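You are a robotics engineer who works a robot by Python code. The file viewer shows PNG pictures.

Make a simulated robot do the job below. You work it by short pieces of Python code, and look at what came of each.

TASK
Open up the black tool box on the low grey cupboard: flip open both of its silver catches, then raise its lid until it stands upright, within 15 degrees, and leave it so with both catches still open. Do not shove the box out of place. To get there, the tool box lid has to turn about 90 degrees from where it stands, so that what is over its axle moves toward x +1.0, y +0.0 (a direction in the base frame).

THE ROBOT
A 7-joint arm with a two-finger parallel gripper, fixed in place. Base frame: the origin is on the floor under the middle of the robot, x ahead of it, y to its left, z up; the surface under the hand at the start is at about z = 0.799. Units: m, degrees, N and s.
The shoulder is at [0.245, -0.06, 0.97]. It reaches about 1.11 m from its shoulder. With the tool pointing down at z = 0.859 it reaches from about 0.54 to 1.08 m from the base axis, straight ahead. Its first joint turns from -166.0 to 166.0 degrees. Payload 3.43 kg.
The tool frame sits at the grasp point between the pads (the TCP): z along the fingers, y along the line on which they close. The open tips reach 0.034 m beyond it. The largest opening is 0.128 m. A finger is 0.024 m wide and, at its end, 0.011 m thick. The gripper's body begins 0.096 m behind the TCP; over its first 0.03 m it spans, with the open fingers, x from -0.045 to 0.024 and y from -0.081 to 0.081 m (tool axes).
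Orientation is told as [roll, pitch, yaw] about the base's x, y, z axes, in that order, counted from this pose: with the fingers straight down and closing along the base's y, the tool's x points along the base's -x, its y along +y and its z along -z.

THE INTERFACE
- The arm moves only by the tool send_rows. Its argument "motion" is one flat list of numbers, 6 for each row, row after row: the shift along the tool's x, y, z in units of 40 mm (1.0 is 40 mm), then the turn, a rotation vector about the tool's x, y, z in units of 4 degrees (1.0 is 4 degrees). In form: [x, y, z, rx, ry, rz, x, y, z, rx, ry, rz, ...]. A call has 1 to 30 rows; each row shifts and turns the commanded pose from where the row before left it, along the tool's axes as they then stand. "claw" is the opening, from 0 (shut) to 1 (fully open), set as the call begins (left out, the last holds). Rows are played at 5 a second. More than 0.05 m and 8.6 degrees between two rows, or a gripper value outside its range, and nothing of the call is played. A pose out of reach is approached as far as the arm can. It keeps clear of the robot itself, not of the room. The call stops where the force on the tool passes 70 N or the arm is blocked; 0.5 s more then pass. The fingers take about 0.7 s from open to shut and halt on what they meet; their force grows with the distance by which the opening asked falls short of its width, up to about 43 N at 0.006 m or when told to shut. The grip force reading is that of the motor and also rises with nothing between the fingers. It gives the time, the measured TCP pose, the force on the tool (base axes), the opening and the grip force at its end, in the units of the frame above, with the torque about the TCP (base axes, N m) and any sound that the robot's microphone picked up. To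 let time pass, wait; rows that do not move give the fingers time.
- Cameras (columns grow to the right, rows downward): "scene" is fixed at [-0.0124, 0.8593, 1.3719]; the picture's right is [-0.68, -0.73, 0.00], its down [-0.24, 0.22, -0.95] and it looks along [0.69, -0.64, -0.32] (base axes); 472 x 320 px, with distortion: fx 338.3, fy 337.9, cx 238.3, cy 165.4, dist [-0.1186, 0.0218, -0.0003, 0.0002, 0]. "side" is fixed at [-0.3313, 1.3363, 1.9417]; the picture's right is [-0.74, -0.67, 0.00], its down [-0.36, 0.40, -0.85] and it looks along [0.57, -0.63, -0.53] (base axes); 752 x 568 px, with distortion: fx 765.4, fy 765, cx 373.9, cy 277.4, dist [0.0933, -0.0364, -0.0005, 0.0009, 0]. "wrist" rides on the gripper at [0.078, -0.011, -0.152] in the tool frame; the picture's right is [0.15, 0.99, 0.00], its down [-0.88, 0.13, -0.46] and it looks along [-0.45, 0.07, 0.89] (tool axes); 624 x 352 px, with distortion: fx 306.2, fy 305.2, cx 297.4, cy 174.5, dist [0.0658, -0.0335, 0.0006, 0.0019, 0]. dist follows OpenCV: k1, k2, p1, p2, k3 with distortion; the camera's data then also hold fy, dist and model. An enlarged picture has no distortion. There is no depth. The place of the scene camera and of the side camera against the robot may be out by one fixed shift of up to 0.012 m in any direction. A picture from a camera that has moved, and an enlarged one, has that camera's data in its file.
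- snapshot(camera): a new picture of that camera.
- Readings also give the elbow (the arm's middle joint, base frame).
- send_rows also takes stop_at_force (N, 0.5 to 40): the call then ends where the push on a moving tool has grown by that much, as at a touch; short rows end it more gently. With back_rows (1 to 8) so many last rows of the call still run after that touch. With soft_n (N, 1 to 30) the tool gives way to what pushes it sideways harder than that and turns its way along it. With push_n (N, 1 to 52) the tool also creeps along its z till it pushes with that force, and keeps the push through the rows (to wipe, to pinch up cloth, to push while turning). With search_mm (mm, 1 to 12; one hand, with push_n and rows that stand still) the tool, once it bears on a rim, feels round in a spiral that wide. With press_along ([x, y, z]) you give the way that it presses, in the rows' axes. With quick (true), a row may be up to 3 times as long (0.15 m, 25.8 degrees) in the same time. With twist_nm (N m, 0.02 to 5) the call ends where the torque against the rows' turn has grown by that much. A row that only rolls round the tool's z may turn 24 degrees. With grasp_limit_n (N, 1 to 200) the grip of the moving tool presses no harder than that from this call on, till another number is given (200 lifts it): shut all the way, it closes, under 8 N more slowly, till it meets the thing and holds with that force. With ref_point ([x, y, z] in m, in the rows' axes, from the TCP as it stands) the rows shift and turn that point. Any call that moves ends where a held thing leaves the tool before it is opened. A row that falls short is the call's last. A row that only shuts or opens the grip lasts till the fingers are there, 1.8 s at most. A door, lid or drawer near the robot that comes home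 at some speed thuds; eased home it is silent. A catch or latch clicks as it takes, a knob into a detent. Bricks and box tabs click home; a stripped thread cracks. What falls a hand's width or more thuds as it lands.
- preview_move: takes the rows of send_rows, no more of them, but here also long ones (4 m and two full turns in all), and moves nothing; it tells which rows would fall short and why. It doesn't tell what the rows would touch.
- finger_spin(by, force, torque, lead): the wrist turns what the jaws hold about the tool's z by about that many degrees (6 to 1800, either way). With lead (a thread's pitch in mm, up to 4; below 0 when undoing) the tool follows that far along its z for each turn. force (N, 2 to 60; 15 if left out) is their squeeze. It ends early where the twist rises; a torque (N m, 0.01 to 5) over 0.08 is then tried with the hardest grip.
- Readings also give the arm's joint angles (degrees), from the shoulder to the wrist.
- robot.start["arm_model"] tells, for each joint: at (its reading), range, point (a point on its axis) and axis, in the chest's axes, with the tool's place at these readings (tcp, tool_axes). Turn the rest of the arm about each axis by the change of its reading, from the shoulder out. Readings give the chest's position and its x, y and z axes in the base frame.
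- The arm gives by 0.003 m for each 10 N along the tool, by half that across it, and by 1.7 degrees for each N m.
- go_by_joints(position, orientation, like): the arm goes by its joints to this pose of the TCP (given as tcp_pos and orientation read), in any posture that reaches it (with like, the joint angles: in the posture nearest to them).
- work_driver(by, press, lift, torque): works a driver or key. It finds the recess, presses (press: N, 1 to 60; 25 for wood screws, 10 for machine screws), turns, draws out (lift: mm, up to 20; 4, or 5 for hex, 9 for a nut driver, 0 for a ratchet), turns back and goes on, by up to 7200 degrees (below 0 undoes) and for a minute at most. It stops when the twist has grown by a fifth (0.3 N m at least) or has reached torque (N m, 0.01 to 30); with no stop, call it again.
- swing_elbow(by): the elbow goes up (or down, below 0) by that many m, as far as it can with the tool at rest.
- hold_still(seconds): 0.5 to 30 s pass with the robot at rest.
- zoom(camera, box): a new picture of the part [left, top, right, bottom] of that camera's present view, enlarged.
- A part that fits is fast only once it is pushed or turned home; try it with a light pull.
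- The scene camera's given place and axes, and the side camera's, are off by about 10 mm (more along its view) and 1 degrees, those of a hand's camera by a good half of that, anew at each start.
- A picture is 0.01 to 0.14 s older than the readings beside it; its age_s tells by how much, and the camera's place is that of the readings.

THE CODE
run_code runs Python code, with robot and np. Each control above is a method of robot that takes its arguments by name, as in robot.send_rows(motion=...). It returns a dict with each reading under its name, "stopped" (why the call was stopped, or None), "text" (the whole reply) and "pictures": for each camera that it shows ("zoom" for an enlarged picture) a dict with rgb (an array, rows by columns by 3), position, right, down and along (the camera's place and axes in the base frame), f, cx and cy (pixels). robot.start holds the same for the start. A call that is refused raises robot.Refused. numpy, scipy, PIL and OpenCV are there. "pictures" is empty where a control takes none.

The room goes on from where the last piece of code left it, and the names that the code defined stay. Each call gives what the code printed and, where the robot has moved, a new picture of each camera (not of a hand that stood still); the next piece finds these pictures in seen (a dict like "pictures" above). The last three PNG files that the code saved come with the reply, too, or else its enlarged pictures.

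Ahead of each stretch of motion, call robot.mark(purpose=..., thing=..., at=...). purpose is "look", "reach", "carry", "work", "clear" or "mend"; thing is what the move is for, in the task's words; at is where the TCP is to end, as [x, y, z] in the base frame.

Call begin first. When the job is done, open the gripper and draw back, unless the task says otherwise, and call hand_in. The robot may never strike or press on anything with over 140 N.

Request:
begin()

```text
The code runs in /workdir/runs/start0.
time: 0.0
tcp_pos: [0.422, 0.2034, 1.3694]
orientation: [0.0, -0.1, 0.1]
contact_force: [0.4, 0.0, -0.2]
moment: [-0.02, -0.02, 0.03]
finger_gap: 0.1281
grip_force: 0.0
joint angles: [-48.5, -11.3, 8.4, 77.3, 2.5, 113.4, 54.6]
elbow: [0.2071, -0.0933, 1.4237]
chest position: [0.2598, -0.0003, 0.9672]
chest axes: [[0.9999, -0.0002, -0.0136], [0.0002, 1.0, 0.0], [0.0136, 0.0, 0.9999]]
at 0 s; pictures: scene, wrist, side
```

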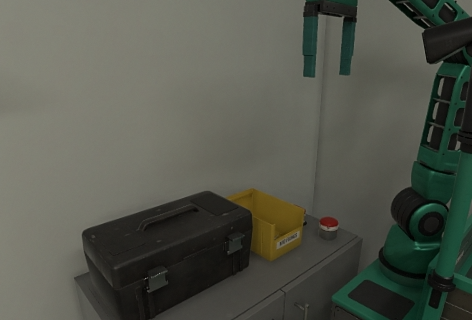

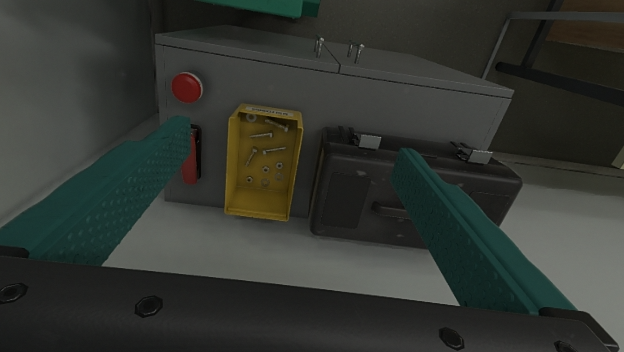

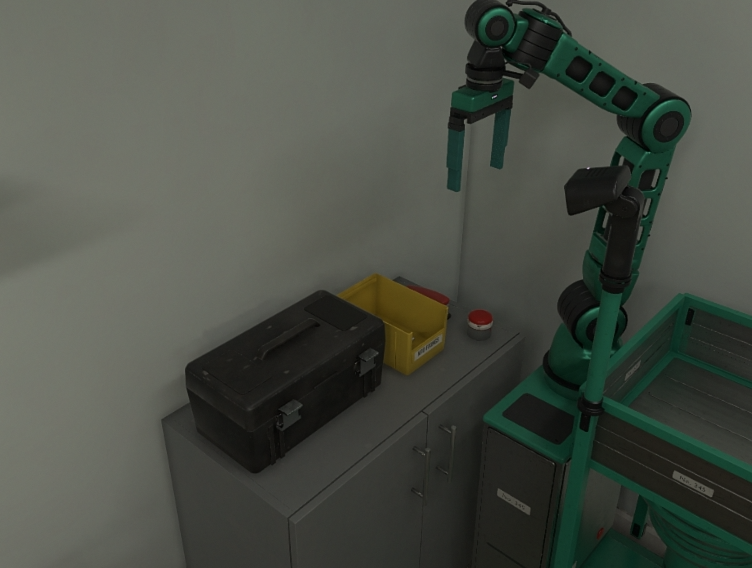

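```python
import numpy as np, cv2, json
from PIL import Image
print(robot.start.keys())
print(robot.start['arm_model'])
for k,p in robot.start['pictures'].items():
    print(k,{a:(b if a!='rgb' else b.shape) for a,b in p.items()})
z1=robot.zoom(camera='scene',box=[70,180,270,320])['pictures']['zoom']
z2=robot.zoom(camera='side',box=[170,280,400,480])['pictures']['zoom']
z3=robot.zoom(camera='wrist',box=[300,110,540,260])['pictures']['zoom']
for z in (z1,z2,z3): print({a:(b if a!='rgb' else b.shape) for a,b in z.items()})
```

```text
dict_keys(['stopped', 'text', 'time', 'tcp_pos', 'orientation', 'contact_force', 'moment', 'finger_gap', 'grip_force', 'joint angles', 'elbow', 'chest position', 'chest axes', 'pictures', 'arm_model'])
{'at': [-48.53, -11.26, 8.39, 77.33, 2.46, 113.4, 54.55], 'range': [[-164.0, 164.0], [-84.0, 118.0], [-147.0, 147.0], [2.0, 147.0], [-84.0, 84.0], [-115.0, 115.0], [-172.0, 172.0]], 'point': [[-0.0112, -0.06, -0.1465], [-0.0133, -0.06, 0.0035], [-0.0328, -0.08, 0.1373], [-0.0563, -0.0926, 0.4579], [0.0877, 0.1394, 0.6261], [0.1327, 0.2038, 0.6616], [0.1346, 0.2038, 0.5916]], 'axis': [[0.0136, 0.0, -0.9999], [-0.7493, 0.6622, -0.0102], [-0.1426, -0.1463, 0.9789], [-0.8356, 0.5479, -0.0399], [0.2555, 0.3233, -0.9111], [-0.814, 0.5804, -0.0223], [0.0274, 0.0, -0.9996]], 'slides': [False, False, False, False, False, False, False], 'tcp': [0.1396, 0.2038, 0.4107], 'tool_axes': [[-0.9996, 0.0006, -0.0274], [0.0006, 1.0, 0.0], [0.0274, 0.0, -0.9996]]}
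scene {'position': array([-0.0124,  0.8593,  1.3719]), 'right': array([-0.6798, -0.7334,  0.    ]), 'down': array([-0.236 ,  0.2187, -0.9468]), 'along': array([ 0.6944, -0.6436, -0.3218]), 'f': 338.3, 'cx': 238.3, 'cy': 165.4, 'fy': 337.9, 'dist': array([-0.1186,  0.0218, -0.0003,  0.0002,  0.    ]), 'model': 'radial', 'age_s': 0.062, 'rgb': (320, 472, 3)}
wrist {'position': array([0.3451, 0.1905, 1.5221]), 'right': array([-0.1467,  0.9892, -0.0014]), 'down': array([0.8815, 0.1314, 0.4535]), 'along': array([ 0.4487,  0.0652, -0.8913]), 'f': 306.2, 'cx': 297.4, 'cy': 174.5, 'fy': 305.2, 'dist': array([ 0.0658, -0.0335,  0.0006,  0.0019,  0.    ]), 'model': 'radial', 'age_s': 0.076, 'rgb': (352, 624, 3)}
side {'position': array([-0.3313,  1.3363,  1.9417]), 'right': array([-0.743 , -0.6693,  0.    ]), 'down': array([-0.3565,  0.3957, -0.8464]), 'along': array([ 0.5665, -0.6288, -0.5326]), 'f': 765.4, 'cx': 373.9, 'cy': 277.4, 'fy': 765.0, 'dist': array([ 0.0933, -0.0364, -0.0005,  0.0009,  0.    ]), 'model': 'radial', 'age_s': 0.076, 'rgb': (568, 752, 3)}
{'position': array([-0.0124,  0.8593,  1.3719]), 'right': array([-0.6798, -0.7334,  0.    ]), 'down': array([-0.236 ,  0.2187, -0.9468]), 'along': array([ 0.6944, -0.6436, -0.3218]), 'f': 722.6, 'cx': 391.5, 'cy': -31.4, 'age_s': 0.062, 'rgb': (319, 472, 3)}
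{'position': array([-0.3313,  1.3363,  1.9417]), 'right': array([-0.743 , -0.6693,  0.    ]), 'down': array([-0.3565,  0.3957, -0.8464]), 'along': array([ 0.5665, -0.6288, -0.5326]), 'f': 2182.6, 'cx': 627.7, 'cy': -7.5, 'age_s': 0.076, 'rgb': (567, 752, 3)}
{'position': array([0.3451, 0.1905, 1.5221]), 'right': array([-0.1467,  0.9892, -0.0014]), 'down': array([0.8815, 0.1314, 0.4535]), 'along': array([ 0.4487,  0.0652, -0.8913]), 'f': 715.4, 'cx': 34.2, 'cy': 150.8, 'age_s': 0.076, 'rgb': (350, 624, 3)}
at 0 s; pictures: 002_zoom.png, 003_zoom.png, 004_zoom.png
```

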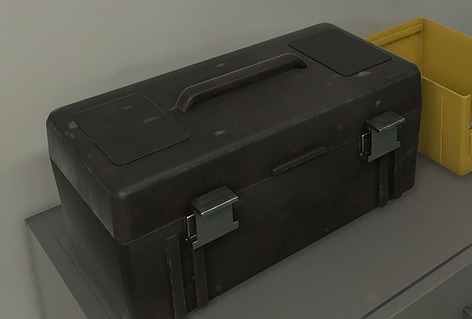

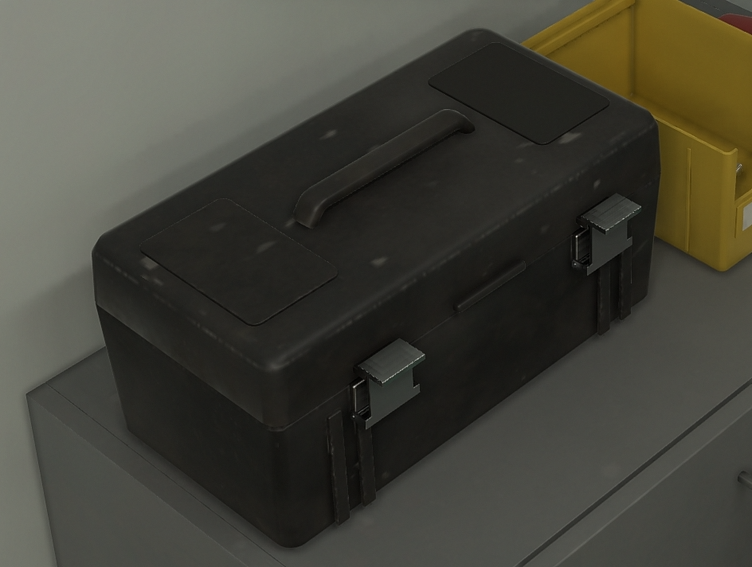

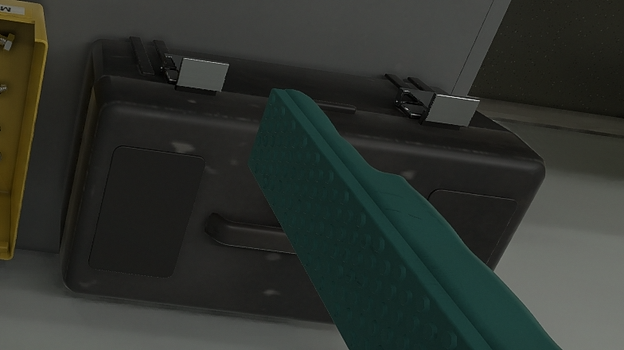

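```python
def zm(cam,box,name=None,gain=1.8):
    z=robot.zoom(camera=cam,box=box)['pictures']['zoom']
    if name:
        im=np.clip((z['rgb']/255.0)**0.7*255*1.2,0,255).astype(np.uint8)
        im=cv2.resize(im,None,fx=1.5,fy=1.5,interpolation=cv2.INTER_CUBIC) if im.shape[1]<600 and False else im
        Image.fromarray(im).save(name)
    return z
a1=zm('scene',[125,255,195,302],'a1.png')
a2=zm('side',[255,385,330,442],'a2.png')
a3=zm('wrist',[425,130,515,181],'a3.png')
for z in (a1,a2,a3): print({a:(b if a!='rgb' else b.shape) for a,b in z.items()})
```

```text
{'position': array([-0.0124,  0.8593,  1.3719]), 'right': array([-0.6798, -0.7334,  0.    ]), 'down': array([-0.236 ,  0.2187, -0.9468]), 'along': array([ 0.6944, -0.6436, -0.3218]), 'f': 2120.1, 'cx': 740.5, 'cy': -568.5, 'age_s': 0.062, 'rgb': (319, 472, 3)}
{'position': array([-0.3313,  1.3363,  1.9417]), 'right': array([-0.743 , -0.6693,  0.    ]), 'down': array([-0.3565,  0.3957, -0.8464]), 'along': array([ 0.5665, -0.6288, -0.5326]), 'f': 7653.2, 'cx': 1187.2, 'cy': -1072.7, 'age_s': 0.076, 'rgb': (567, 752, 3)}
{'position': array([0.3451, 0.1905, 1.5221]), 'right': array([-0.1467,  0.9892, -0.0014]), 'down': array([0.8815, 0.1314, 0.4535]), 'along': array([ 0.4487,  0.0652, -0.8913]), 'f': 2119.6, 'cx': -856.7, 'cy': 305.6, 'age_s': 0.076, 'rgb': (350, 624, 3)}
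at 0 s; pictures: a1.png, a2.png, a3.png
```

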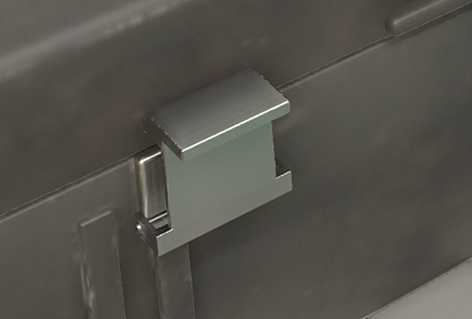

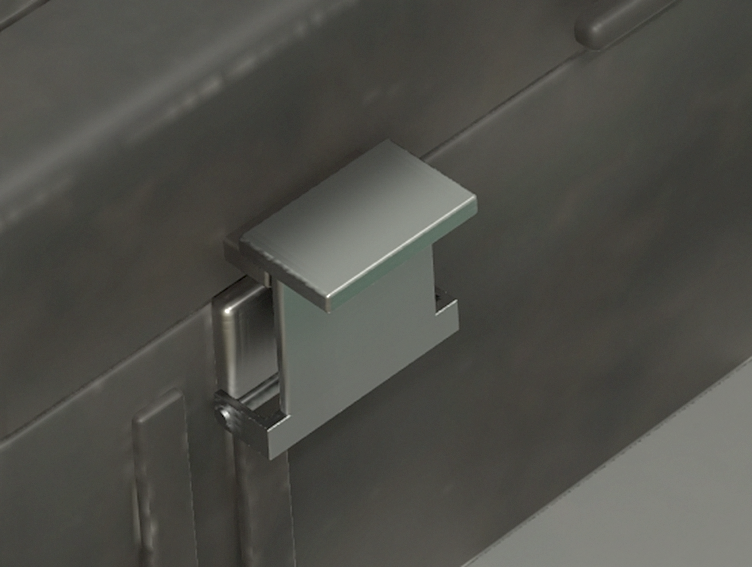

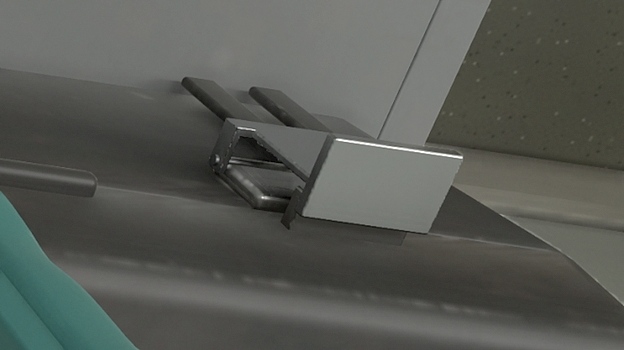

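```python
b1=zm('scene',[205,222,265,262],'b1.png')
b2=zm('side',[335,335,400,384],'b2.png')
b3=zm('wrist',[325,118,405,163],'b3.png')
for z in (b1,b2,b3): print({a:(b if a!='rgb' else b.shape) for a,b in z.items()})
def ray(p,u,v):
    f=p['f'];fy=p.get('fy',f)
    if 'dist' in p and p['dist'] is not None:
        K=np.array([[f,0,p['cx']],[0,fy,p['cy']],[0,0,1.]])
        x,y=cv2.undistortPoints(np.array([[[u,v]]],float),K,np.array(p['dist'],float))[0,0]
    else: x=(u-p['cx'])/f;y=(v-p['cy'])/fy
    d=np.array(p['along'])+x*np.array(p['right'])+y*np.array(p['down'])
    return np.array(p['position'],float),d/np.linalg.norm(d)
def tri(*obs):
    A=np.zeros((3,3));b=np.zeros(3);rs=[ray(*o) for o in obs]
    for o,d in rs:
        M=np.eye(3)-np.outer(d,d);A+=M;b+=M@o
    X=np.linalg.solve(A,b)
    return X.round(4),[round(float(np.linalg.norm(np.cross(X-o,d))),4) for o,d in rs]
def onpl(p,u,v,ax,val):
    o,d=ray(p,u,v);return (o+d*(val-o[ax])/d[ax]).round(4)
def proj(p,X):
    r=np.array(X)-p['position'];c=np.array([r@p['right'],r@p['down'],r@p['along']])
    f=p['f'];fy=p.get('fy',f)
    if 'dist' in p:
        K=np.array([[f,0,p['cx']],[0,fy,p['cy']],[0,0,1.]])
        return cv2.projectPoints(c.reshape(1,3),np.zeros(3),np.zeros(3),K,np.array(p['dist'],float))[0][0,0]
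    return np.array([p['cx']+f*c[0]/c[2],p['cy']+fy*c[1]/c[2]])
print('front +y',tri((a1,183,151),(a2,327,296),(a3,462,155)))
print('front -y',tri((a1,290,99),(a2,476,195),(a3,333,137)))
print('back -y',tri((a1,251,67),(a2,388,139),(a3,301,215)))
print('back +y',tri((a1,148,115),(a2,240,237),(a3,429,233)))
```

```text
{'position': array([-0.0124,  0.8593,  1.3719]), 'right': array([-0.6798, -0.7334,  0.    ]), 'down': array([-0.236 ,  0.2187, -0.9468]), 'along': array([ 0.6944, -0.6436, -0.3218]), 'f': 2630.4, 'cx': 262.1, 'cy': -442.0, 'age_s': 0.062, 'rgb': (319, 472, 3)}
{'position': array([-0.3313,  1.3363,  1.9417]), 'right': array([-0.743 , -0.6693,  0.    ]), 'down': array([-0.3565,  0.3957, -0.8464]), 'along': array([ 0.5665, -0.6288, -0.5326]), 'f': 8862.7, 'cx': 450.4, 'cy': -666.4, 'age_s': 0.076, 'rgb': (567, 752, 3)}
{'position': array([0.3451, 0.1905, 1.5221]), 'right': array([-0.1467,  0.9892, -0.0014]), 'down': array([0.8815, 0.1314, 0.4535]), 'along': array([ 0.4487,  0.0652, -0.8913]), 'f': 2379.8, 'cx': -209.3, 'cy': 439.2, 'age_s': 0.076, 'rgb': (350, 624, 3)}
front +y (array([0.5315, 0.6141, 0.9336]), [0.0118, 0.0098, 0.0031])
front -y (array([0.5317, 0.5744, 0.9331]), [0.0117, 0.0098, 0.0028])
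back -y (array([0.5571, 0.5746, 0.9329]), [0.0119, 0.0097, 0.0034])
back +y (array([0.5565, 0.614 , 0.9339]), [0.0126, 0.0099, 0.004])
at 0 s; pictures: b1.png, b2.png, b3.png
```

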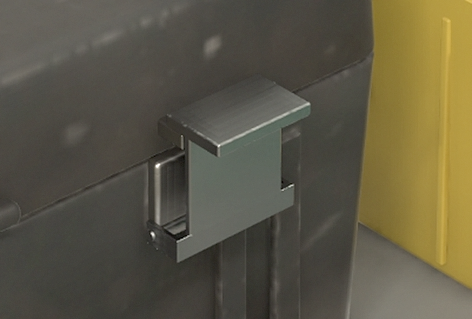

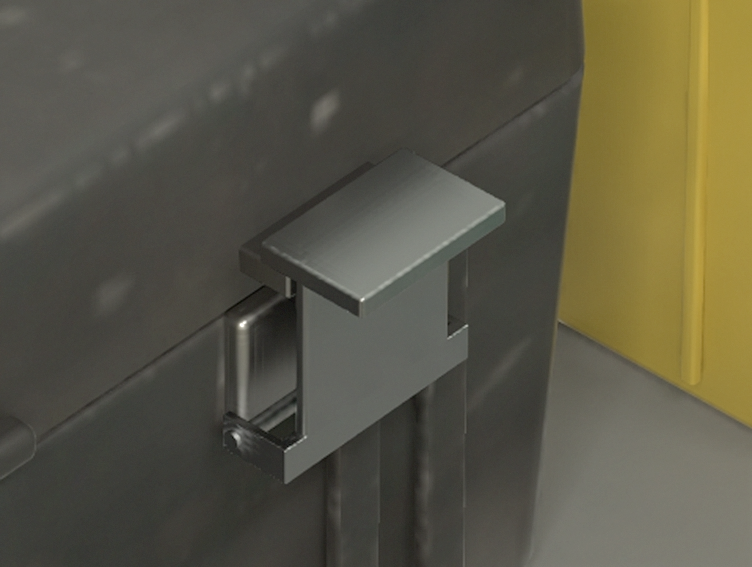

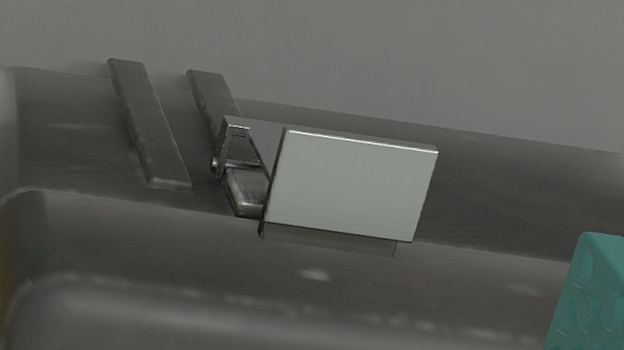

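```python
print('B front +y',tri((b1,219,145),(b2,362,301),(b3,437,151)))
print('B front -y',tri((b1,309,103),(b2,504,203),(b3,286,129)))
print('B back -y',tri((b1,259,75),(b2,404,148),(b3,265,221)))
print('B back +y',tri((b1,171,114),(b2,262,243),(b3,412,241)))
print('B pin +y',tri((b1,151,236),(b2,232,439)))
print('B bottom front +y',tri((b1,178,262),(b2,285,484)))
print('B front+y 2cam',tri((b1,219,145),(b2,362,301)))
print('A pin +y',tri((a1,140,226),(a2,222,414)))
print('A bottom front +y',tri((a1,159,256),(a2,270,460)))
print('A front+y 2cam',tri((a1,183,151),(a2,327,296)))
print('lip +y end',tri((z1,273,171),(z2,457,310),(z3,355,109)))
print('lip -y end',tri((z1,326,148),(z2,526,264)))
print('handle -y foot',tri((z1,303,66),(z2,470,127),(z3,208,226)))
print('handle +y foot',tri((z1,181,107),(z2,303,220)))
print('pad front -y',tri((z1,392,58),(z2,610,102),(z3,114,146)))
print('pad front +y',tri((z1,346,77),(z2,545,145),(z3,205,157)))
print('pad back +y',tri((z1,288,44),(z2,428,82),(z3,171,277)))
print('pad back -y',tri((z1,333,28),(z2,494,42),(z3,88,267)))
print('seam front +y',tri((z1,125,242),(z2,277,430)))
print('seam back +y',tri((z1,50,158),(z2,96,303)))
S=robot.start['pictures']
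print('cupboard front -y',tri((S['scene'],362,238),(S['side'],521,333),(S['wrist'],155,44)))
print('cupboard front +y',tri((S['side'],289,517),(S['wrist'],512,98)))
print('cupboard back +y',tri((S['side'],162,418),(S['scene'],74,277)))
c1=zm('side',[160,330,300,480],'c1.png')
c2=zm('wrist',[290,170,410,260],'c2.png')
c3=zm('scene',[60,200,160,320],'c3.png')
```

```text
B front +y (array([0.5325, 0.3879, 0.9298]), [0.0116, 0.0101, 0.002])
B front -y (array([0.5331, 0.348 , 0.9287]), [0.0113, 0.0101, 0.0015])
B back -y (array([0.5582, 0.348 , 0.9288]), [0.0121, 0.0102, 0.0025])
B back +y (array([0.5575, 0.3875, 0.9301]), [0.0125, 0.0105, 0.0027])
B pin +y (array([0.5947, 0.3602, 0.8502]), [0.0104, 0.0104])
B bottom front +y (array([0.5808, 0.36  , 0.8465]), [0.0104, 0.0104])
B front+y 2cam (array([0.5529, 0.3668, 0.9089]), [0.0105, 0.0105])
A pin +y (array([0.6136, 0.5857, 0.8347]), [0.0072, 0.0072])
A bottom front +y (array([0.5998, 0.5855, 0.83  ]), [0.0069, 0.0069])
A front+y 2cam (array([0.5797, 0.5824, 0.8856]), [0.0071, 0.0071])
lip +y end (array([0.5604, 0.516 , 0.9199]), [0.0125, 0.0104, 0.0031])
lip -y end (array([0.5986, 0.4107, 0.8799]), [0.0099, 0.0099])
handle -y foot (array([0.6705, 0.3958, 0.9651]), [0.0135, 0.009, 0.0082])
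handle +y foot (array([0.7101, 0.5353, 0.9371]), [0.009, 0.009])
pad front -y (array([0.6093, 0.2983, 0.9638]), [0.0121, 0.0106, 0.0021])
pad front +y (array([0.6056, 0.3772, 0.9668]), [0.0118, 0.0094, 0.0034])
pad back +y (array([0.7332, 0.376 , 0.9671]), [0.0149, 0.0112, 0.0058])
pad back -y (array([0.7364, 0.2974, 0.965 ]), [0.0151, 0.0123, 0.0043])
seam front +y (array([0.6211, 0.6483, 0.8613]), [0.0075, 0.0075])
seam back +y (array([0.8227, 0.6541, 0.8668]), [0.0073, 0.0073])
cupboard front -y (array([ 0.4435, -0.1153,  0.7701]), [0.0189, 0.0177, 0.0032])
cupboard front +y (array([0.4451, 0.7091, 0.7887]), [0.0027, 0.0027])
cupboard back +y (array([0.9149, 0.6737, 0.7367]), [0.0081, 0.0081])
at 0 s; pictures: c1.png, c2.png, c3.png
```

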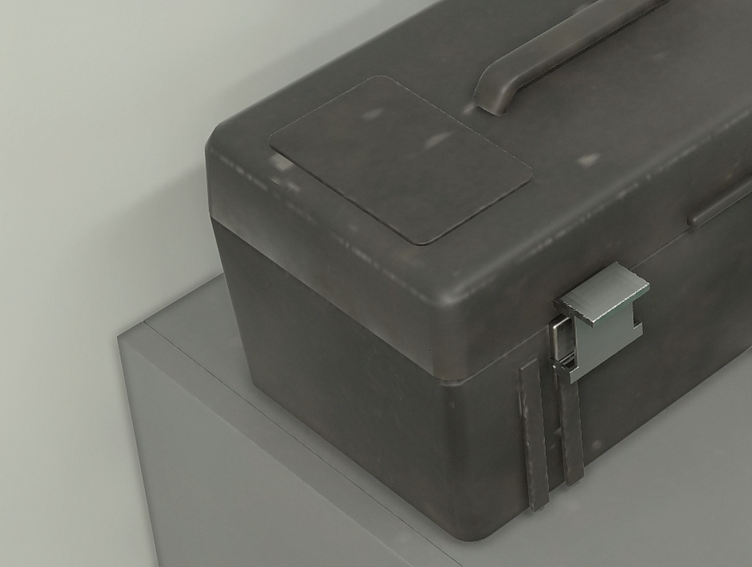

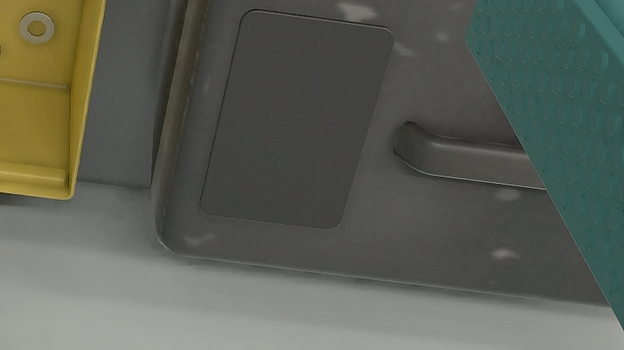

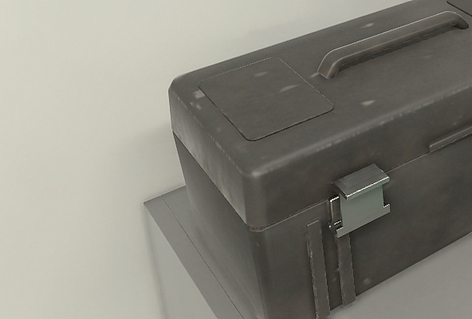

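```python
f1=zm('scene',[285,25,375,85],'f1.png')
f2=zm('side',[430,130,530,205],'f2.png')
f3=zm('wrist',[140,80,460,260],'f3.png')
from scipy.spatial.transform import Rotation as Rot
R0=np.diag([-1.,1,-1])
def Rof(o): return Rot.from_euler('xyz',o,degrees=True).as_matrix()@R0
def ori(R): return Rot.from_matrix(R@R0.T).as_euler('xyz',degrees=True)
st=robot.start
P=np.array(st['tcp_pos']);R=Rof(st['orientation'])
for sy in (-1,1):
  for yy in (0.064,0.075):
    for sx in (-1,1):
        X=P+R@np.array([sx*0.012,sy*yy,0.034])
        print(sy*yy,sx,proj(f1,X).round(),proj(f2,X).round(),proj(f3,X).round())
print(onpl(S['side'],162,418,2,0.799),onpl(S['scene'],74,277,2,0.799),onpl(S['wrist'],165,200,2,0.799))
print(onpl(S['side'],521,333,2,0.799),onpl(S['scene'],362,238,2,0.799),onpl(S['wrist'],155,44,2,0.799))
```

```text
-0.064 -1 [245. 235.] [469. 216.] [122. 146.]
-0.064 1 [291. 237.] [546. 241.] [122.  78.]
-0.075 -1 [258. 234.] [493. 203.] [ 89. 142.]
-0.075 1 [303. 236.] [570. 228.] [87. 73.]
0.064 -1 [ 80. 244.] [173. 371.] [487. 194.]
0.064 1 [127. 247.] [251. 399.] [507. 132.]
0.075 -1 [ 64. 245.] [146. 385.] [517. 198.]
0.075 1 [111. 248.] [224. 413.] [538. 136.]
[0.8424 0.7157 0.799 ] [0.8339 0.6858 0.799 ] [ 0.8404 -0.1043  0.799 ]
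[ 0.4355 -0.0649  0.799 ] [ 0.4078 -0.0811  0.799 ] [ 0.4424 -0.1055  0.799 ]
at 0 s; pictures: f1.png, f2.png, f3.png
```

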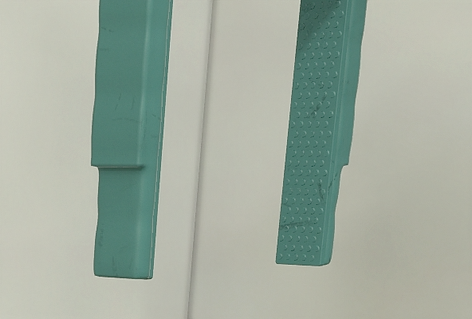

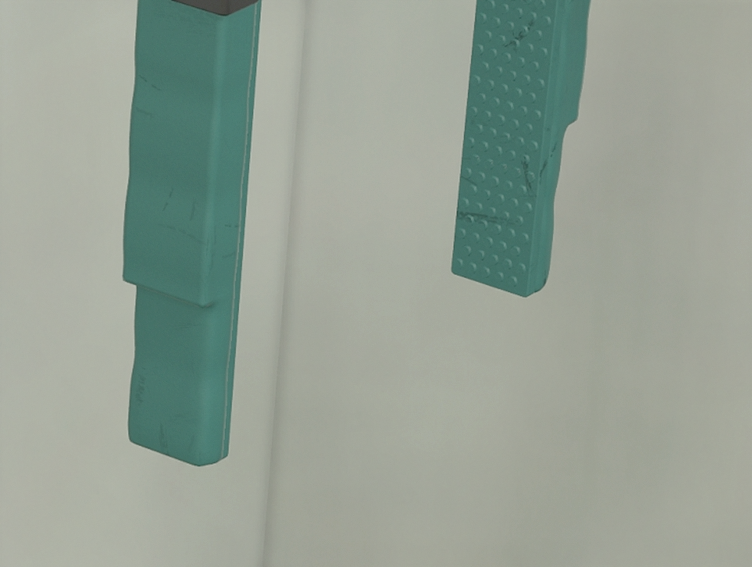

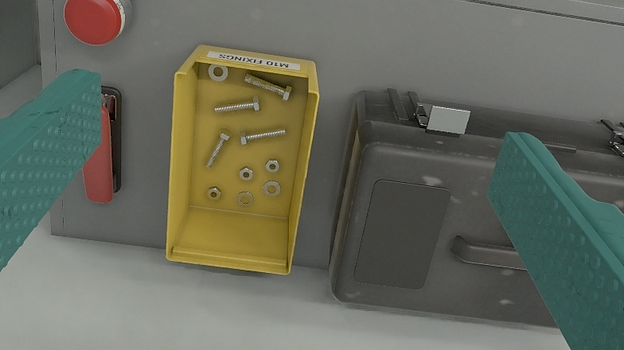

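```python
from scipy.optimize import least_squares
def camname(p):
    q=np.array(p['position'])
    if np.allclose(q,S['scene']['position'],atol=1e-3): return 0
    if np.allclose(q,S['side']['position'],atol=1e-3): return 1
    return 2
def corr(p,C=None):
    C=CC if C is None else C
    c=C[camname(p)]
    M=np.stack([p['right'],p['down'],p['along']],1)
    q=dict(p);q['position']=np.array(p['position'])+M@c[:3]
    M=M@Rot.from_rotvec(c[3:]).as_matrix()
    q['right'],q['down'],q['along']=M.T
    return q
pts={
'A_f+':[(a1,183,151),(a2,327,296),(a3,463,154)],
'A_f-':[(a1,290,99),(a2,476,195),(a3,333,136)],
'A_b-':[(a1,251,67),(a2,388,139),(a3,301,215)],
'A_b+':[(a1,148,115),(a2,240,237),(a3,429,233)],
'B_f+':[(b1,219,145),(b2,362,301),(b3,438,150)],
'B_f-':[(b1,309,103),(b2,504,203),(b3,286,128)],
'B_b-':[(b1,259,75),(b2,404,148),(b3,265,221)],
'B_b+':[(b1,171,114),(b2,262,243),(b3,412,241)],
'B_pin+':[(b1,151,236),(b2,232,439)],
'B_bot+':[(b1,178,262),(b2,285,484)],
'B_bot-':[(b1,293,204),(b2,467,357),(b3,224,116)],
'A_pin+':[(a1,140,226),(a2,222,414)],
'A_bot+':[(a1,159,256),(a2,270,460)],
'A_bot-':[(a1,292,189),(a2,458,329),(a3,227,118)],
'lip+':[(a1,392,24),(a2,582,34),(a3,96,181)],
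'lip-':[(z1,326,148),(z2,526,264)],
'pad_f-':[(z1,392,58),(z2,610,102),(z3,114,146)],
'pad_f+':[(z1,346,77),(z2,545,145),(z3,205,157)],
'pad_b+':[(z1,288,44),(z2,428,82),(z3,171,277)],
'pad_b-':[(z1,333,28),(z2,494,42),(z3,88,267)],
'seam_f+':[(z1,125,242),(z2,277,430)],
'seam_b+':[(z1,50,158),(z2,96,303)],
'cup_f-':[(S['scene'],362,238),(S['side'],521,333),(S['wrist'],155,44)],
'cup_f+':[(S['side'],289,517),(S['wrist'],512,98)],
'cup_b+':[(c1,118,337),(c3,143,202)],
}
def tp(sx,y,P=P,R=R): return P+R@np.array([sx*0.012,y,0.034])
known=[(tp(-1,-0.064),[(f1,276,263),(f2,451,272),(f3,101,143)]),
(tp(1,-0.064),[(f1,320,266),(f2,526,297),(f3,101,73)]),
(tp(-1,0.075),[(f1,94,275),(f2,128,441)]),
(tp(1,0.064),[(f1,153,277),(f2,229,456),(f3,506,131)]),
(tp(-1,0.064),[(f3,486,193)])]
def BA(verbose=True,extra=None):
    global CC,PT
    names=list(pts);X0=np.concatenate([np.zeros(18)]+[tri(*pts[n])[0] for n in names])
    def res(x):
        C=x[:18].reshape(3,6);Q=dict(zip(names,x[18:].reshape(-1,3)));r=[]
        def add(X,obs,s):
            for p,u,v in obs:
                f0=[338,765,306][camname(p)]
                e=(proj(corr(p,C),X)-[u,v])/p['f']*f0/s
                r.extend(e)
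        for n in names: add(Q[n],pts[n],0.3 if n[0] in 'AB' else 0.9)
        for X,o in known:
            for oo in o: add(X,[oo],1.0 if camname(oo[0])==2 else 0.5)
        for i in range(3):
            k=0.6 if i==2 else 1
            r.extend(C[i,:3]/(0.009*k));r.extend(C[i,3:]/(0.014*k))
        for n in names:
            if n.startswith('cup'): r.append((Q[n][2]-0.799)/0.004)
        r.append((Q['A_f+'][2]-Q['B_f-'][2])/0.0005)
        if extra: r.extend(extra(Q))
        return np.array(r)
    s=least_squares(res,X0,loss='soft_l1',x_scale=0.01)
    CC=s.x[:18].reshape(3,6);PT=dict(zip(names,s.x[18:].reshape(-1,3)))
    if verbose:
        print('cost',s.cost);print(np.c_[CC[:,:3]*1000,np.degrees(CC[:,3:])].round(2))
        for n in names: print(n,PT[n].round(4))
BA()
```

```text
cost 15.060009158558065
[[ 1.25 -8.41 -5.88  0.16 -1.02 -0.47]
 [-1.46 -4.56  4.18  0.35  0.3  -0.3 ]
 [ 3.64 -1.25  9.32 -0.42 -0.05 -0.05]]
A_f+ [0.5343 0.611  0.9417]
A_f- [0.5347 0.5713 0.9416]
A_b- [0.5597 0.5718 0.9416]
A_b+ [0.5592 0.6111 0.942 ]
B_f+ [0.5344 0.3872 0.9422]
B_f- [0.5349 0.3478 0.9418]
B_b- [0.5596 0.3482 0.9421]
B_b+ [0.5593 0.387  0.9425]
B_pin+ [0.5615 0.3934 0.899 ]
B_bot+ [0.5481 0.3934 0.8957]
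B_bot- [0.5486 0.3424 0.8955]
A_pin+ [0.5627 0.6161 0.8974]
A_bot+ [0.5483 0.6167 0.8946]
A_bot- [0.5484 0.5663 0.895 ]
lip+ [0.563  0.5142 0.9307]
lip- [0.5629 0.4431 0.9286]
pad_f- [0.6092 0.3002 0.9779]
pad_f+ [0.6062 0.3774 0.9793]
pad_b+ [0.7321 0.378  0.9797]
pad_b- [0.7345 0.3009 0.9788]
seam_f+ [0.5746 0.6717 0.9166]
seam_b+ [0.7678 0.6775 0.919 ]
cup_f- [ 0.4474 -0.0991  0.7969]
cup_f+ [0.4474 0.697  0.8003]
cup_b+ [0.8483 0.7001 0.7994]
at 0 s; pictures: none, as the robot has not moved
```

```python
from scipy.spatial.transform import Slerp
cur=dict(P=np.array(st['tcp_pos']),R=Rof(st['orientation']))
def rows_of(poses,P=None,R=None):
    P=cur['P'] if P is None else P;R=cur['R'] if R is None else R
    out=[]
    for p,r in poses:
        out+=list(R.T@(np.array(p)-P)/0.04)+list(np.degrees(Rot.from_matrix(R.T@r).as_rotvec())/4)
        P,R=np.array(p),r
    return [float(round(x,5)) for x in out]
def line(p1,R1,n=None,p0=None,Rs=None,step=0.03,ang=6,ease=True):
    p0=cur['P'] if p0 is None else np.array(p0);Rs=cur['R'] if Rs is None else Rs
    p1=np.array(p1);a=np.degrees(Rot.from_matrix(Rs.T@R1).magnitude())
    if n is None: n=max(1,int(np.ceil(max(np.linalg.norm(p1-p0)/step,a/ang))))
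    sl=Slerp([0,1],Rot.from_matrix([Rs,R1]));t=np.arange(1,n+1)/n
    if ease: t=0.4*t+0.6*(3*t*t-2*t**3)
    t=np.clip(t,0,1)
    return [(p0+(p1-p0)*s,sl(s).as_matrix()) for s in t]
def show(r):
    print({k:r.get(k) for k in ('stopped','time','tcp_pos','orientation','contact_force','moment','finger_gap','grip_force','joint angles','elbow')})
def play(poses,**kw):
    r=robot.send_rows(motion=rows_of(poses),**kw)
    if r['stopped'] or 'soft_n' in kw or 'push_n' in kw:
        cur['P']=np.array(r['tcp_pos']);cur['R']=Rof(r['orientation'])
    else: cur['P'],cur['R']=np.array(poses[-1][0]),poses[-1][1]
    print(r['text']);return r
def prev(poses): print(robot.preview_move(motion=rows_of(poses))['text'])
def Rlid(down,side=1,yaw=0):
    # fingers point +x, 'down' degrees under the level; they close in the x-z plane; camera on the side*y side
    a=np.radians(down);z=np.array([np.cos(a),0,-np.sin(a)]);x=np.array([0,side*1.,0]);y=np.cross(z,x)
    return Rot.from_euler('z',yaw,degrees=True).as_matrix()@np.stack([x,y,z],1)
prev(line([0.54,0.3675,1.03],R0))
for side in (1,-1):
  for d in (10,25,40):
    print(side,d,ori(Rlid(d,side)).round())
    prev([([0.52,0.59,1.0],Rof([0,-30,0])),([0.50,0.48,0.98],Rlid(d,side)),([0.54,0.48,0.96],Rlid(d,side)),([0.62,0.48,1.1],Rlid(40,side)),([0.8,0.48,1.15],Rlid(60,side))])
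```

```text
every row is in reach
1 10 [ 80.   0. -90.]
would fall short: row 1, 2, 3, 4, 5 (row 1: the arm would meet the robot's body; short by 0.21 m and 12.0 degrees; another posture of the arm reaches the last pose)
1 25 [ 65.   0. -90.]
would fall short: row 1, 2, 3, 4, 5 (row 1: the arm would meet the robot's body; short by 0.21 m and 12.0 degrees; another posture of the arm reaches the last pose)
1 40 [ 50.   0. -90.]
would fall short: row 1, 2, 3, 4, 5 (row 1: the arm would meet the robot's body; short by 0.21 m and 12.0 degrees; another posture of the arm reaches the last pose)
-1 10 [-80.   0.  90.]
would fall short: row 1, 2, 3, 4, 5 (row 1: the arm would meet the robot's body; short by 0.21 m and 12.0 degrees; another posture of the arm reaches the last pose)
-1 25 [-65.   0.  90.]
would fall short: row 1, 2, 3, 4, 5 (row 1: the arm would meet the robot's body; short by 0.21 m and 12.0 degrees; another posture of the arm reaches the last pose)
-1 40 [-50.   0.  90.]
would fall short: row 1, 2, 3, 4, 5 (row 1: the arm would meet the robot's body; short by 0.21 m and 12.0 degrees; another posture of the arm reaches the last pose)
at 0 s; pictures: scene, wrist, side
```

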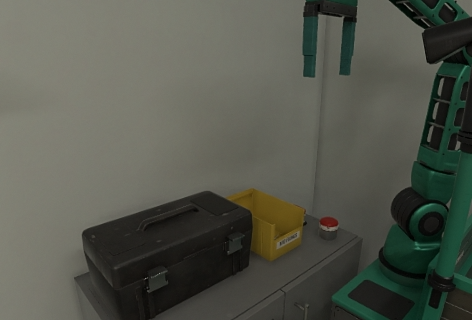

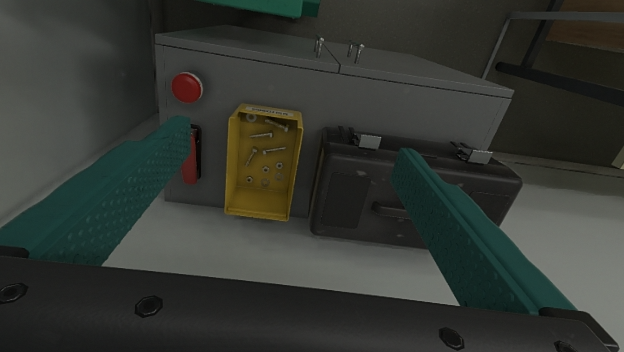

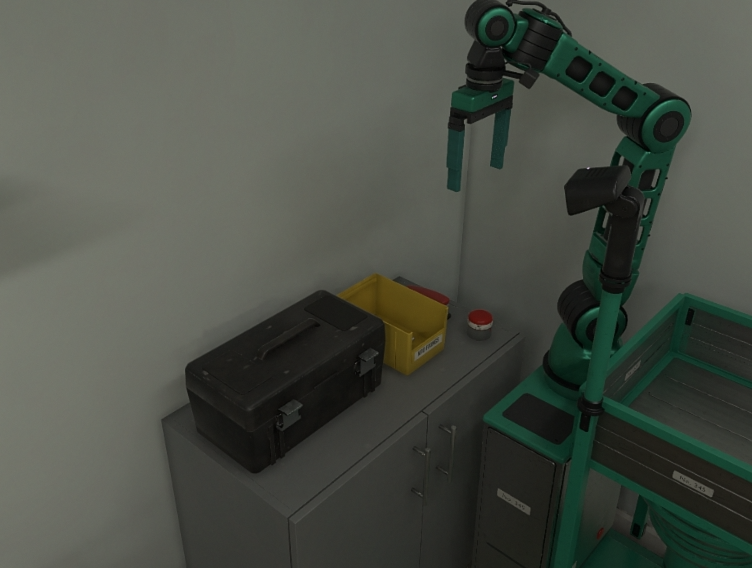

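```python
sc,sd=corr(S['scene']),corr(S['side'])
print('head corner',tri((sc,423,33),(sd,565,188)),tri((sc,428,63),(sd,568,214)))
print('mast collar',tri((sc,441,281),(sd,590,407)))
print('mast upper',tri((sc,468,150),(sd,615,285)))
print('base corner',tri((sc,331,297),(sd,484,418)))
print(Rof([0,-30,0])[:,2])
pre=[([0.54,0.3675,1.03],R0),([0.545,0.3675,0.958],R0)]
prev(pre+[([0.53,0.3675,0.9],R0)])
prev(pre+[([0.51,0.3675,0.9],Rof([0,-20,0]))])
prev(pre+[([0.51,0.3675,0.9],Rof([0,-30,0]))])
pre2=pre+[([0.545,0.591,1.0],R0),([0.545,0.591,0.958],R0)]
prev(pre2)
prev(pre2+[([0.51,0.591,0.9],Rof([0,-30,0]))])
for side in (1,-1):
  for d in (10,25,40,55):
    print(side,d,ori(Rlid(d,side)).round())
    prev(pre2+[([0.50,0.48,0.98],Rlid(d,side)),([0.54,0.48,0.96],Rlid(d,side)),([0.62,0.48,1.1],Rlid(40,side)),([0.8,0.48,1.15],Rlid(60,side))])
```

```text
head corner (array([0.1926, 0.2937, 1.4183]), [0.0004, 0.0004]) (array([0.1816, 0.2893, 1.3736]), [0.0005, 0.0005])
mast collar (array([0.1011, 0.2472, 0.9858]), [0.0017, 0.0017])
mast upper (array([0.1154, 0.211 , 1.2309]), [0.002, 0.002])
base corner (array([0.3496, 0.2038, 0.7758]), [0.0026, 0.0026])
[ 0.5        0.        -0.8660254]
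every row is in reach
every row is in reach
every row is in reach
every row is in reach
every row is in reach
1 10 [ 80.   0. -90.]
would fall short: row 7, 8 (row 7: the arm would meet the robot's body; short by 0.114 m and 22.0 degrees; another posture of the arm reaches the last pose)
1 25 [ 65.   0. -90.]
every row is in reach
1 40 [ 50.   0. -90.]
every row is in reach
1 55 [ 35.   0. -90.]
every row is in reach
-1 10 [-80.   0.  90.]
would fall short: row 7, 8 (row 7: the arm would meet the robot's body; short by 0.114 m and 22.0 degrees; another posture of the arm reaches the last pose)
-1 25 [-65.   0.  90.]
every row is in reach
-1 40 [-50.   0.  90.]
would fall short: row 5 (row 5: the arm would meet the robot's body; short by 0.041 m and 33.0 degrees; another posture of the arm reaches the last pose)
-1 55 [-35.   0.  90.]
would fall short: row 5 (row 5: the arm would meet the robot's body; short by 0.035 m and 27.0 degrees; another posture of the arm reaches the last pose)
at 0 s; pictures: scene, wrist, side
```

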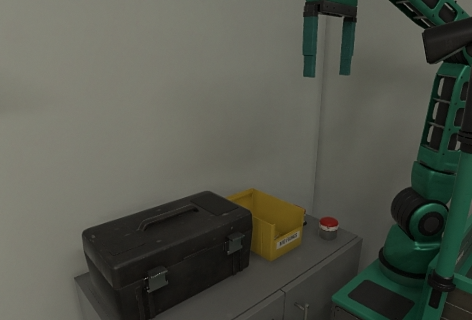

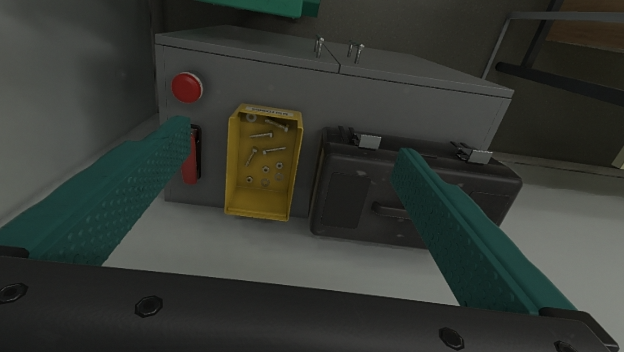

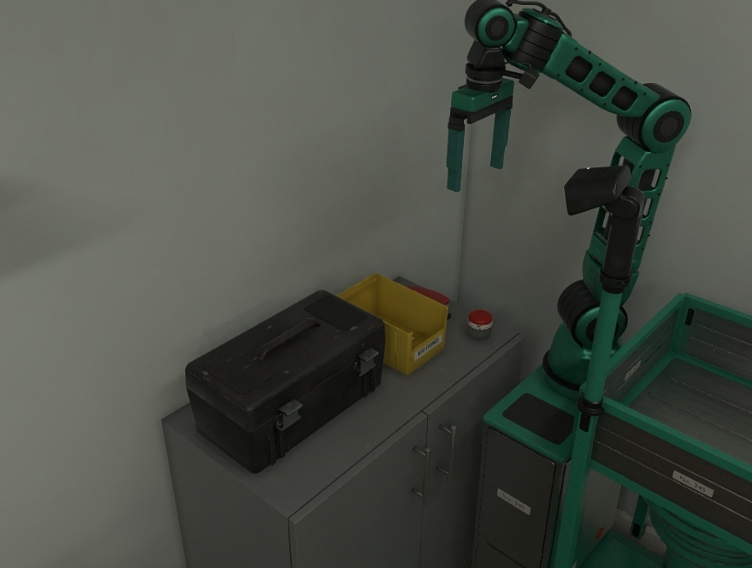

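```python
robot.mark(purpose='reach',thing='right silver catch of the tool box',at=[0.544,0.3675,0.958])
r=play(line([0.540,0.3675,1.025],R0,step=0.03),claw=0.55)
W1=r['pictures']
d1=zm('wrist',[220,50,400,152],'d1.png')
d2=zm('side',[320,280,420,390],'d2.png')
d3=zm('scene',[190,180,290,262],'d3.png')
P1=np.array(r['tcp_pos']);R1=Rof(r['orientation'])
```

```text
time: 3.9
tcp_pos: [0.5384, 0.3689, 1.0253]
orientation: [0.0, 0.0, 0.0]
contact_force: [1.1, 0.2, -0.3]
moment: [-0.01, -0.01, 0.02]
finger_gap: 0.0704
grip_force: 0.1
joint angles: [-63.4, 10.6, -7.5, 103.6, -2.0, 65.6, 57.8]
elbow: [0.3059, 0.0488, 1.4096]
joints allow a turn about the tool's z of: [120.0, -250.0]
chest position: [0.2599, -0.0002, 0.9672]
chest axes: [[0.9999, -0.0002, -0.0137], [0.0002, 1.0, 0.0], [0.0137, 0.0, 0.9999]]
at 4 s; pictures: scene, wrist, side, d1.png, d2.png, d3.png
```

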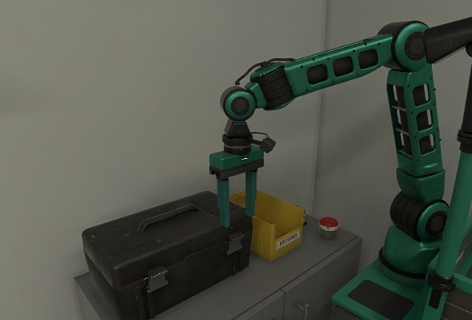

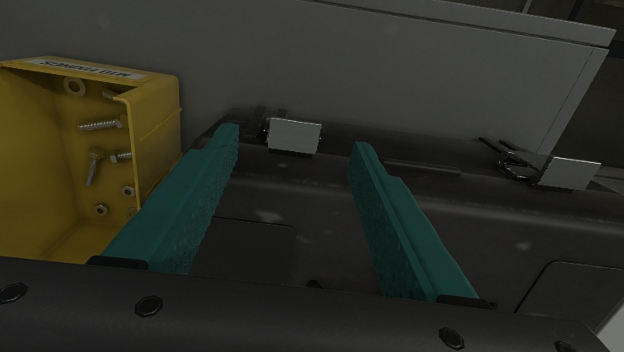

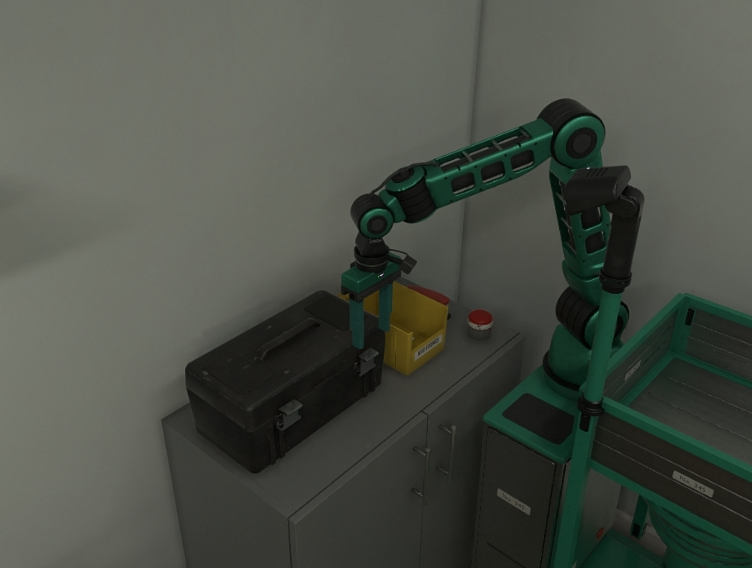

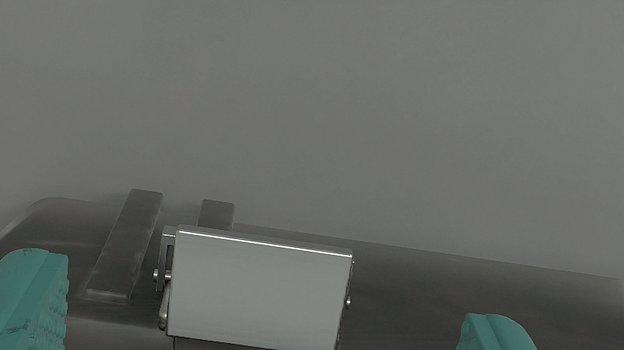

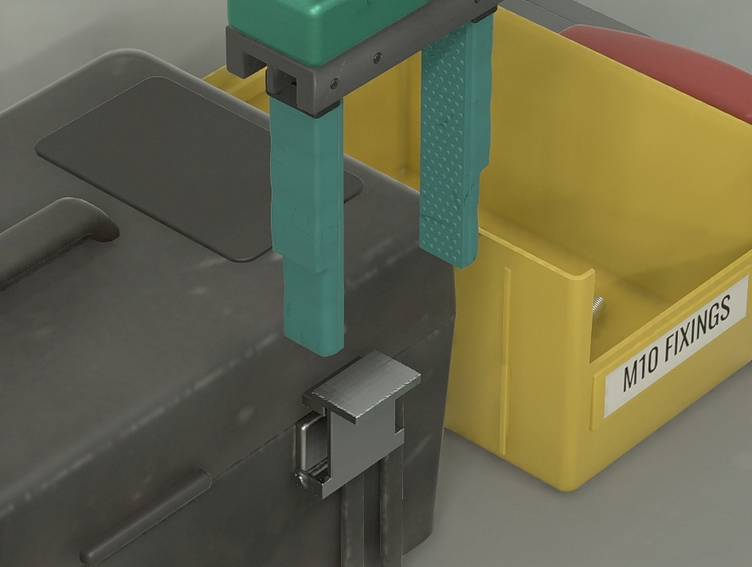

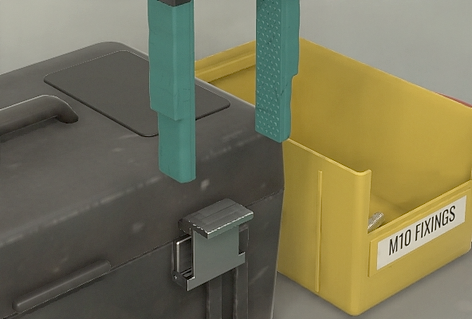

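```python
e1=zm('wrist',[215,100,385,196],'e1.png')
e2=zm('wrist',[470,120,620,205],'e2.png')
e3=zm('wrist',[360,130,490,203],'e3.png')
for n in pts:
    if n[0]=='B': print(n,proj(corr(e1),PT[n]).round())
    if n[0]=='A': print(n,proj(corr(e2),PT[n]).round())
    if n[0]=='l': print(n,proj(corr(e3),PT[n]).round())
for y in (-0.0352,0.0352,0.0462):
    for sx in (-1,1):
        X=tp(sx,y,P1,R1);print(y,sx,proj(corr(d3),X).round(),proj(corr(d2),X).round(),proj(corr(e1),X).round())
```

```text
A_f+ [520. 169.]
A_f- [329. 143.]
A_b- [268. 256.]
A_b+ [452. 279.]
B_f+ [377.  84.]
B_f- [191.  59.]
B_b- [181. 169.]
B_b+ [357. 192.]
B_pin+ [373. 136.]
B_bot+ [381.  82.]
B_bot- [181.  55.]
A_pin+ [314. 201.]
A_bot+ [339. 141.]
A_bot- [135. 113.]
lip+ [466. 195.]
lip- [ 82. 138.]
-0.0352 -1 [253. 130.] [416. 248.] [ 77. 216.]
-0.0352 1 [279. 143.] [460. 271.] [84. 85.]
0.0352 -1 [171. 164.] [299. 323.] [471. 268.]
0.0352 1 [196. 178.] [344. 348.] [501. 143.]
0.0462 -1 [157. 170.] [281. 335.] [531. 276.]
0.0462 1 [182. 184.] [325. 360.] [565. 152.]
at 4 s; pictures: e1.png, e2.png, e3.png
```

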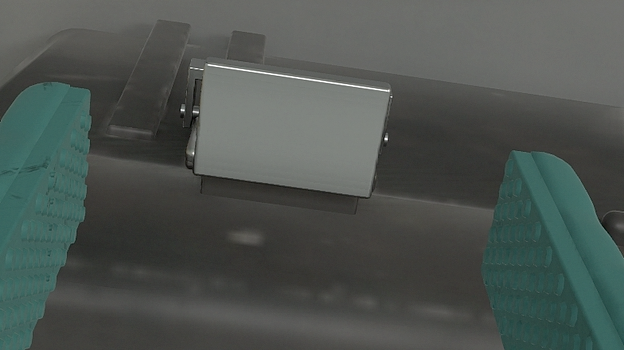

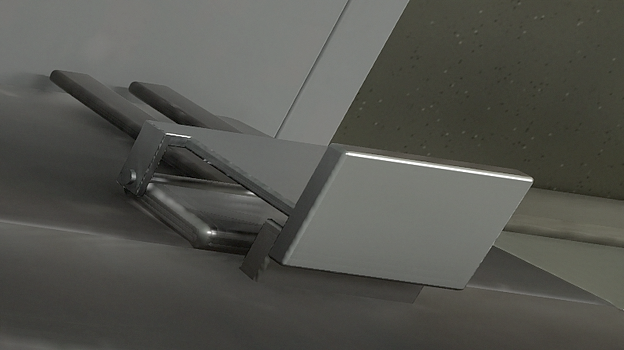

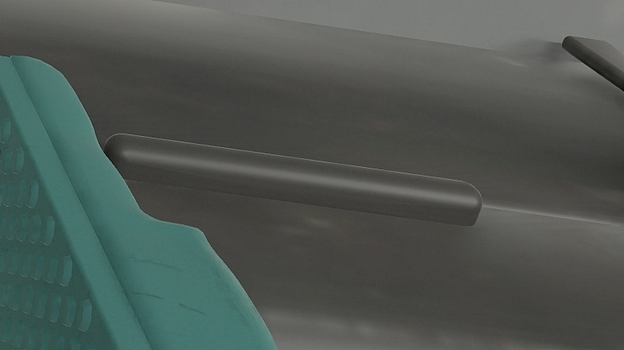

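```python
pts['B_f+'].append((e1,391,90));pts['B_f-'].append((e1,205,63));pts['B_b-'].append((e1,194,173));pts['B_b+'].append((e1,370,197))
pts['B_pin+'].append((e1,387,140));pts['B_bot-'].append((e1,191,57))
pts['A_f+'].append((e2,534,179));pts['A_f-'].append((e2,344,152));pts['A_b-'].append((e2,282,264));pts['A_b+'].append((e2,465,289));pts['A_bot-'].append((e2,146,119))
pts['A_pin-']=[(a3,214,162),(e2,125,179)]
pts['B_pin-']=[(b3,213,166),(e1,182,110)]
pts['lip+']=[(a1,392,24),(a2,582,34),(a3,96,181),(e3,478,203)]
pts['lip-']=[(d3,107,266),(d2,207,479),(e3,107,152)]
pts['rib_bot']=[(b3,108,58),(e1,157,19)]
known+=[(tp(-1,-0.0352,P1,R1),[(d3,255,130),(d2,419,246)]),(tp(1,-0.0352,P1,R1),[(d3,282,143),(d2,463,268),(e1,89,88)]),
(tp(-1,0.0462,P1,R1),[(d3,159,170),(d2,283,334)]),(tp(1,0.0352,P1,R1),[(d3,197,178),(d2,345,347),(e1,513,150)])]
BA()
```

```text
cost 25.84345248826624
[[ 1.67 -7.48 -8.34  0.23 -1.15 -0.29]
 [ 2.04 -4.81  0.12  0.33  0.13 -0.17]
 [ 1.74 -2.76  9.35 -0.7   0.35 -0.23]]
A_f+ [0.534 0.614 0.943]
A_f- [0.5343 0.5741 0.9429]
A_b- [0.5594 0.5747 0.9429]
A_b+ [0.5589 0.6141 0.9436]
B_f+ [0.5347 0.3897 0.9429]
B_f- [0.5348 0.3504 0.9428]
B_b- [0.5598 0.3508 0.9428]
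B_b+ [0.5594 0.3897 0.9433]
B_pin+ [0.5613 0.397  0.9006]
B_bot+ [0.5479 0.3964 0.8969]
B_bot- [0.5488 0.345  0.8961]
A_pin+ [0.5627 0.6189 0.8986]
A_bot+ [0.5483 0.6195 0.8958]
A_bot- [0.5482 0.5691 0.8962]
lip+ [0.563  0.5167 0.9315]
lip- [0.5642 0.4478 0.9294]
pad_f- [0.6095 0.3026 0.9787]
pad_f+ [0.6063 0.3799 0.9803]
pad_b+ [0.7319 0.3811 0.9815]
pad_b- [0.7346 0.3039 0.9804]
seam_f+ [0.5746 0.6745 0.9179]
seam_b+ [0.7684 0.6804 0.9206]
cup_f- [ 0.4485 -0.0959  0.7967]
cup_f+ [0.4467 0.7003 0.8016]
cup_b+ [0.8507 0.7029 0.7999]
A_pin- [0.564  0.5724 0.8945]
B_pin- [0.5618 0.3444 0.8994]
rib_bot [0.5668 0.3279 0.8032]
at 4 s; pictures: none, as the robot has not moved
```

```python
cur['P']=P1.copy();cur['R']=R1.copy()
robot.mark(purpose='reach',thing='right silver catch of the tool box',at=[0.545,0.370,0.962])
r=play(line([0.545,0.370,0.962],R0,n=6))
if not r['stopped'] and np.linalg.norm(r['contact_force'])<4:
    r=play([(cur['P'],cur['R'])],claw=0,grasp_limit_n=15)
    g=zm('side',[330,310,410,390],'g.png')
```

```text
time: 5.4
tcp_pos: [0.544, 0.368, 0.9625]
orientation: [0.0, 0.0, 0.0]
contact_force: [0.1, 0.3, 0.8]
moment: [0.0, -0.03, -0.01]
finger_gap: 0.0704
grip_force: 0.1
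joint angles: [-62.2, 14.0, -7.1, 108.4, -2.2, 57.3, 57.2]
elbow: [0.3172, 0.0715, 1.4019]
joints allow a turn about the tool's z of: [120.0, -240.0]
chest position: [0.2598, -0.0003, 0.9672]
chest axes: [[0.9999, -0.0002, -0.0136], [0.0002, 1.0, 0.0], [0.0136, 0.0, 0.9999]]
time: 8.2
tcp_pos: [0.5441, 0.368, 0.9626]
orientation: [0.1, 0.0, 0.0]
contact_force: [0.4, 0.3, 1.6]
mean force: [-0.04, 0.05, 0.22]
moment: [-0.13, -0.02, 0.0]
finger_gap: 0.04
grip_force: 13.6
joint angles: [-62.1, 14.0, -7.1, 108.4, -2.2, 57.2, 57.1]
elbow: [0.3195, 0.0711, 1.4014]
joints allow a turn about the tool's z of: [120.0, -240.0]
chest position: [0.2598, -0.0002, 0.9672]
chest axes: [[0.9999, -0.0002, -0.0137], [0.0002, 1.0, 0.0], [0.0137, 0.0, 0.9999]]
at 8 s; pictures: scene, wrist, side, g.png
```

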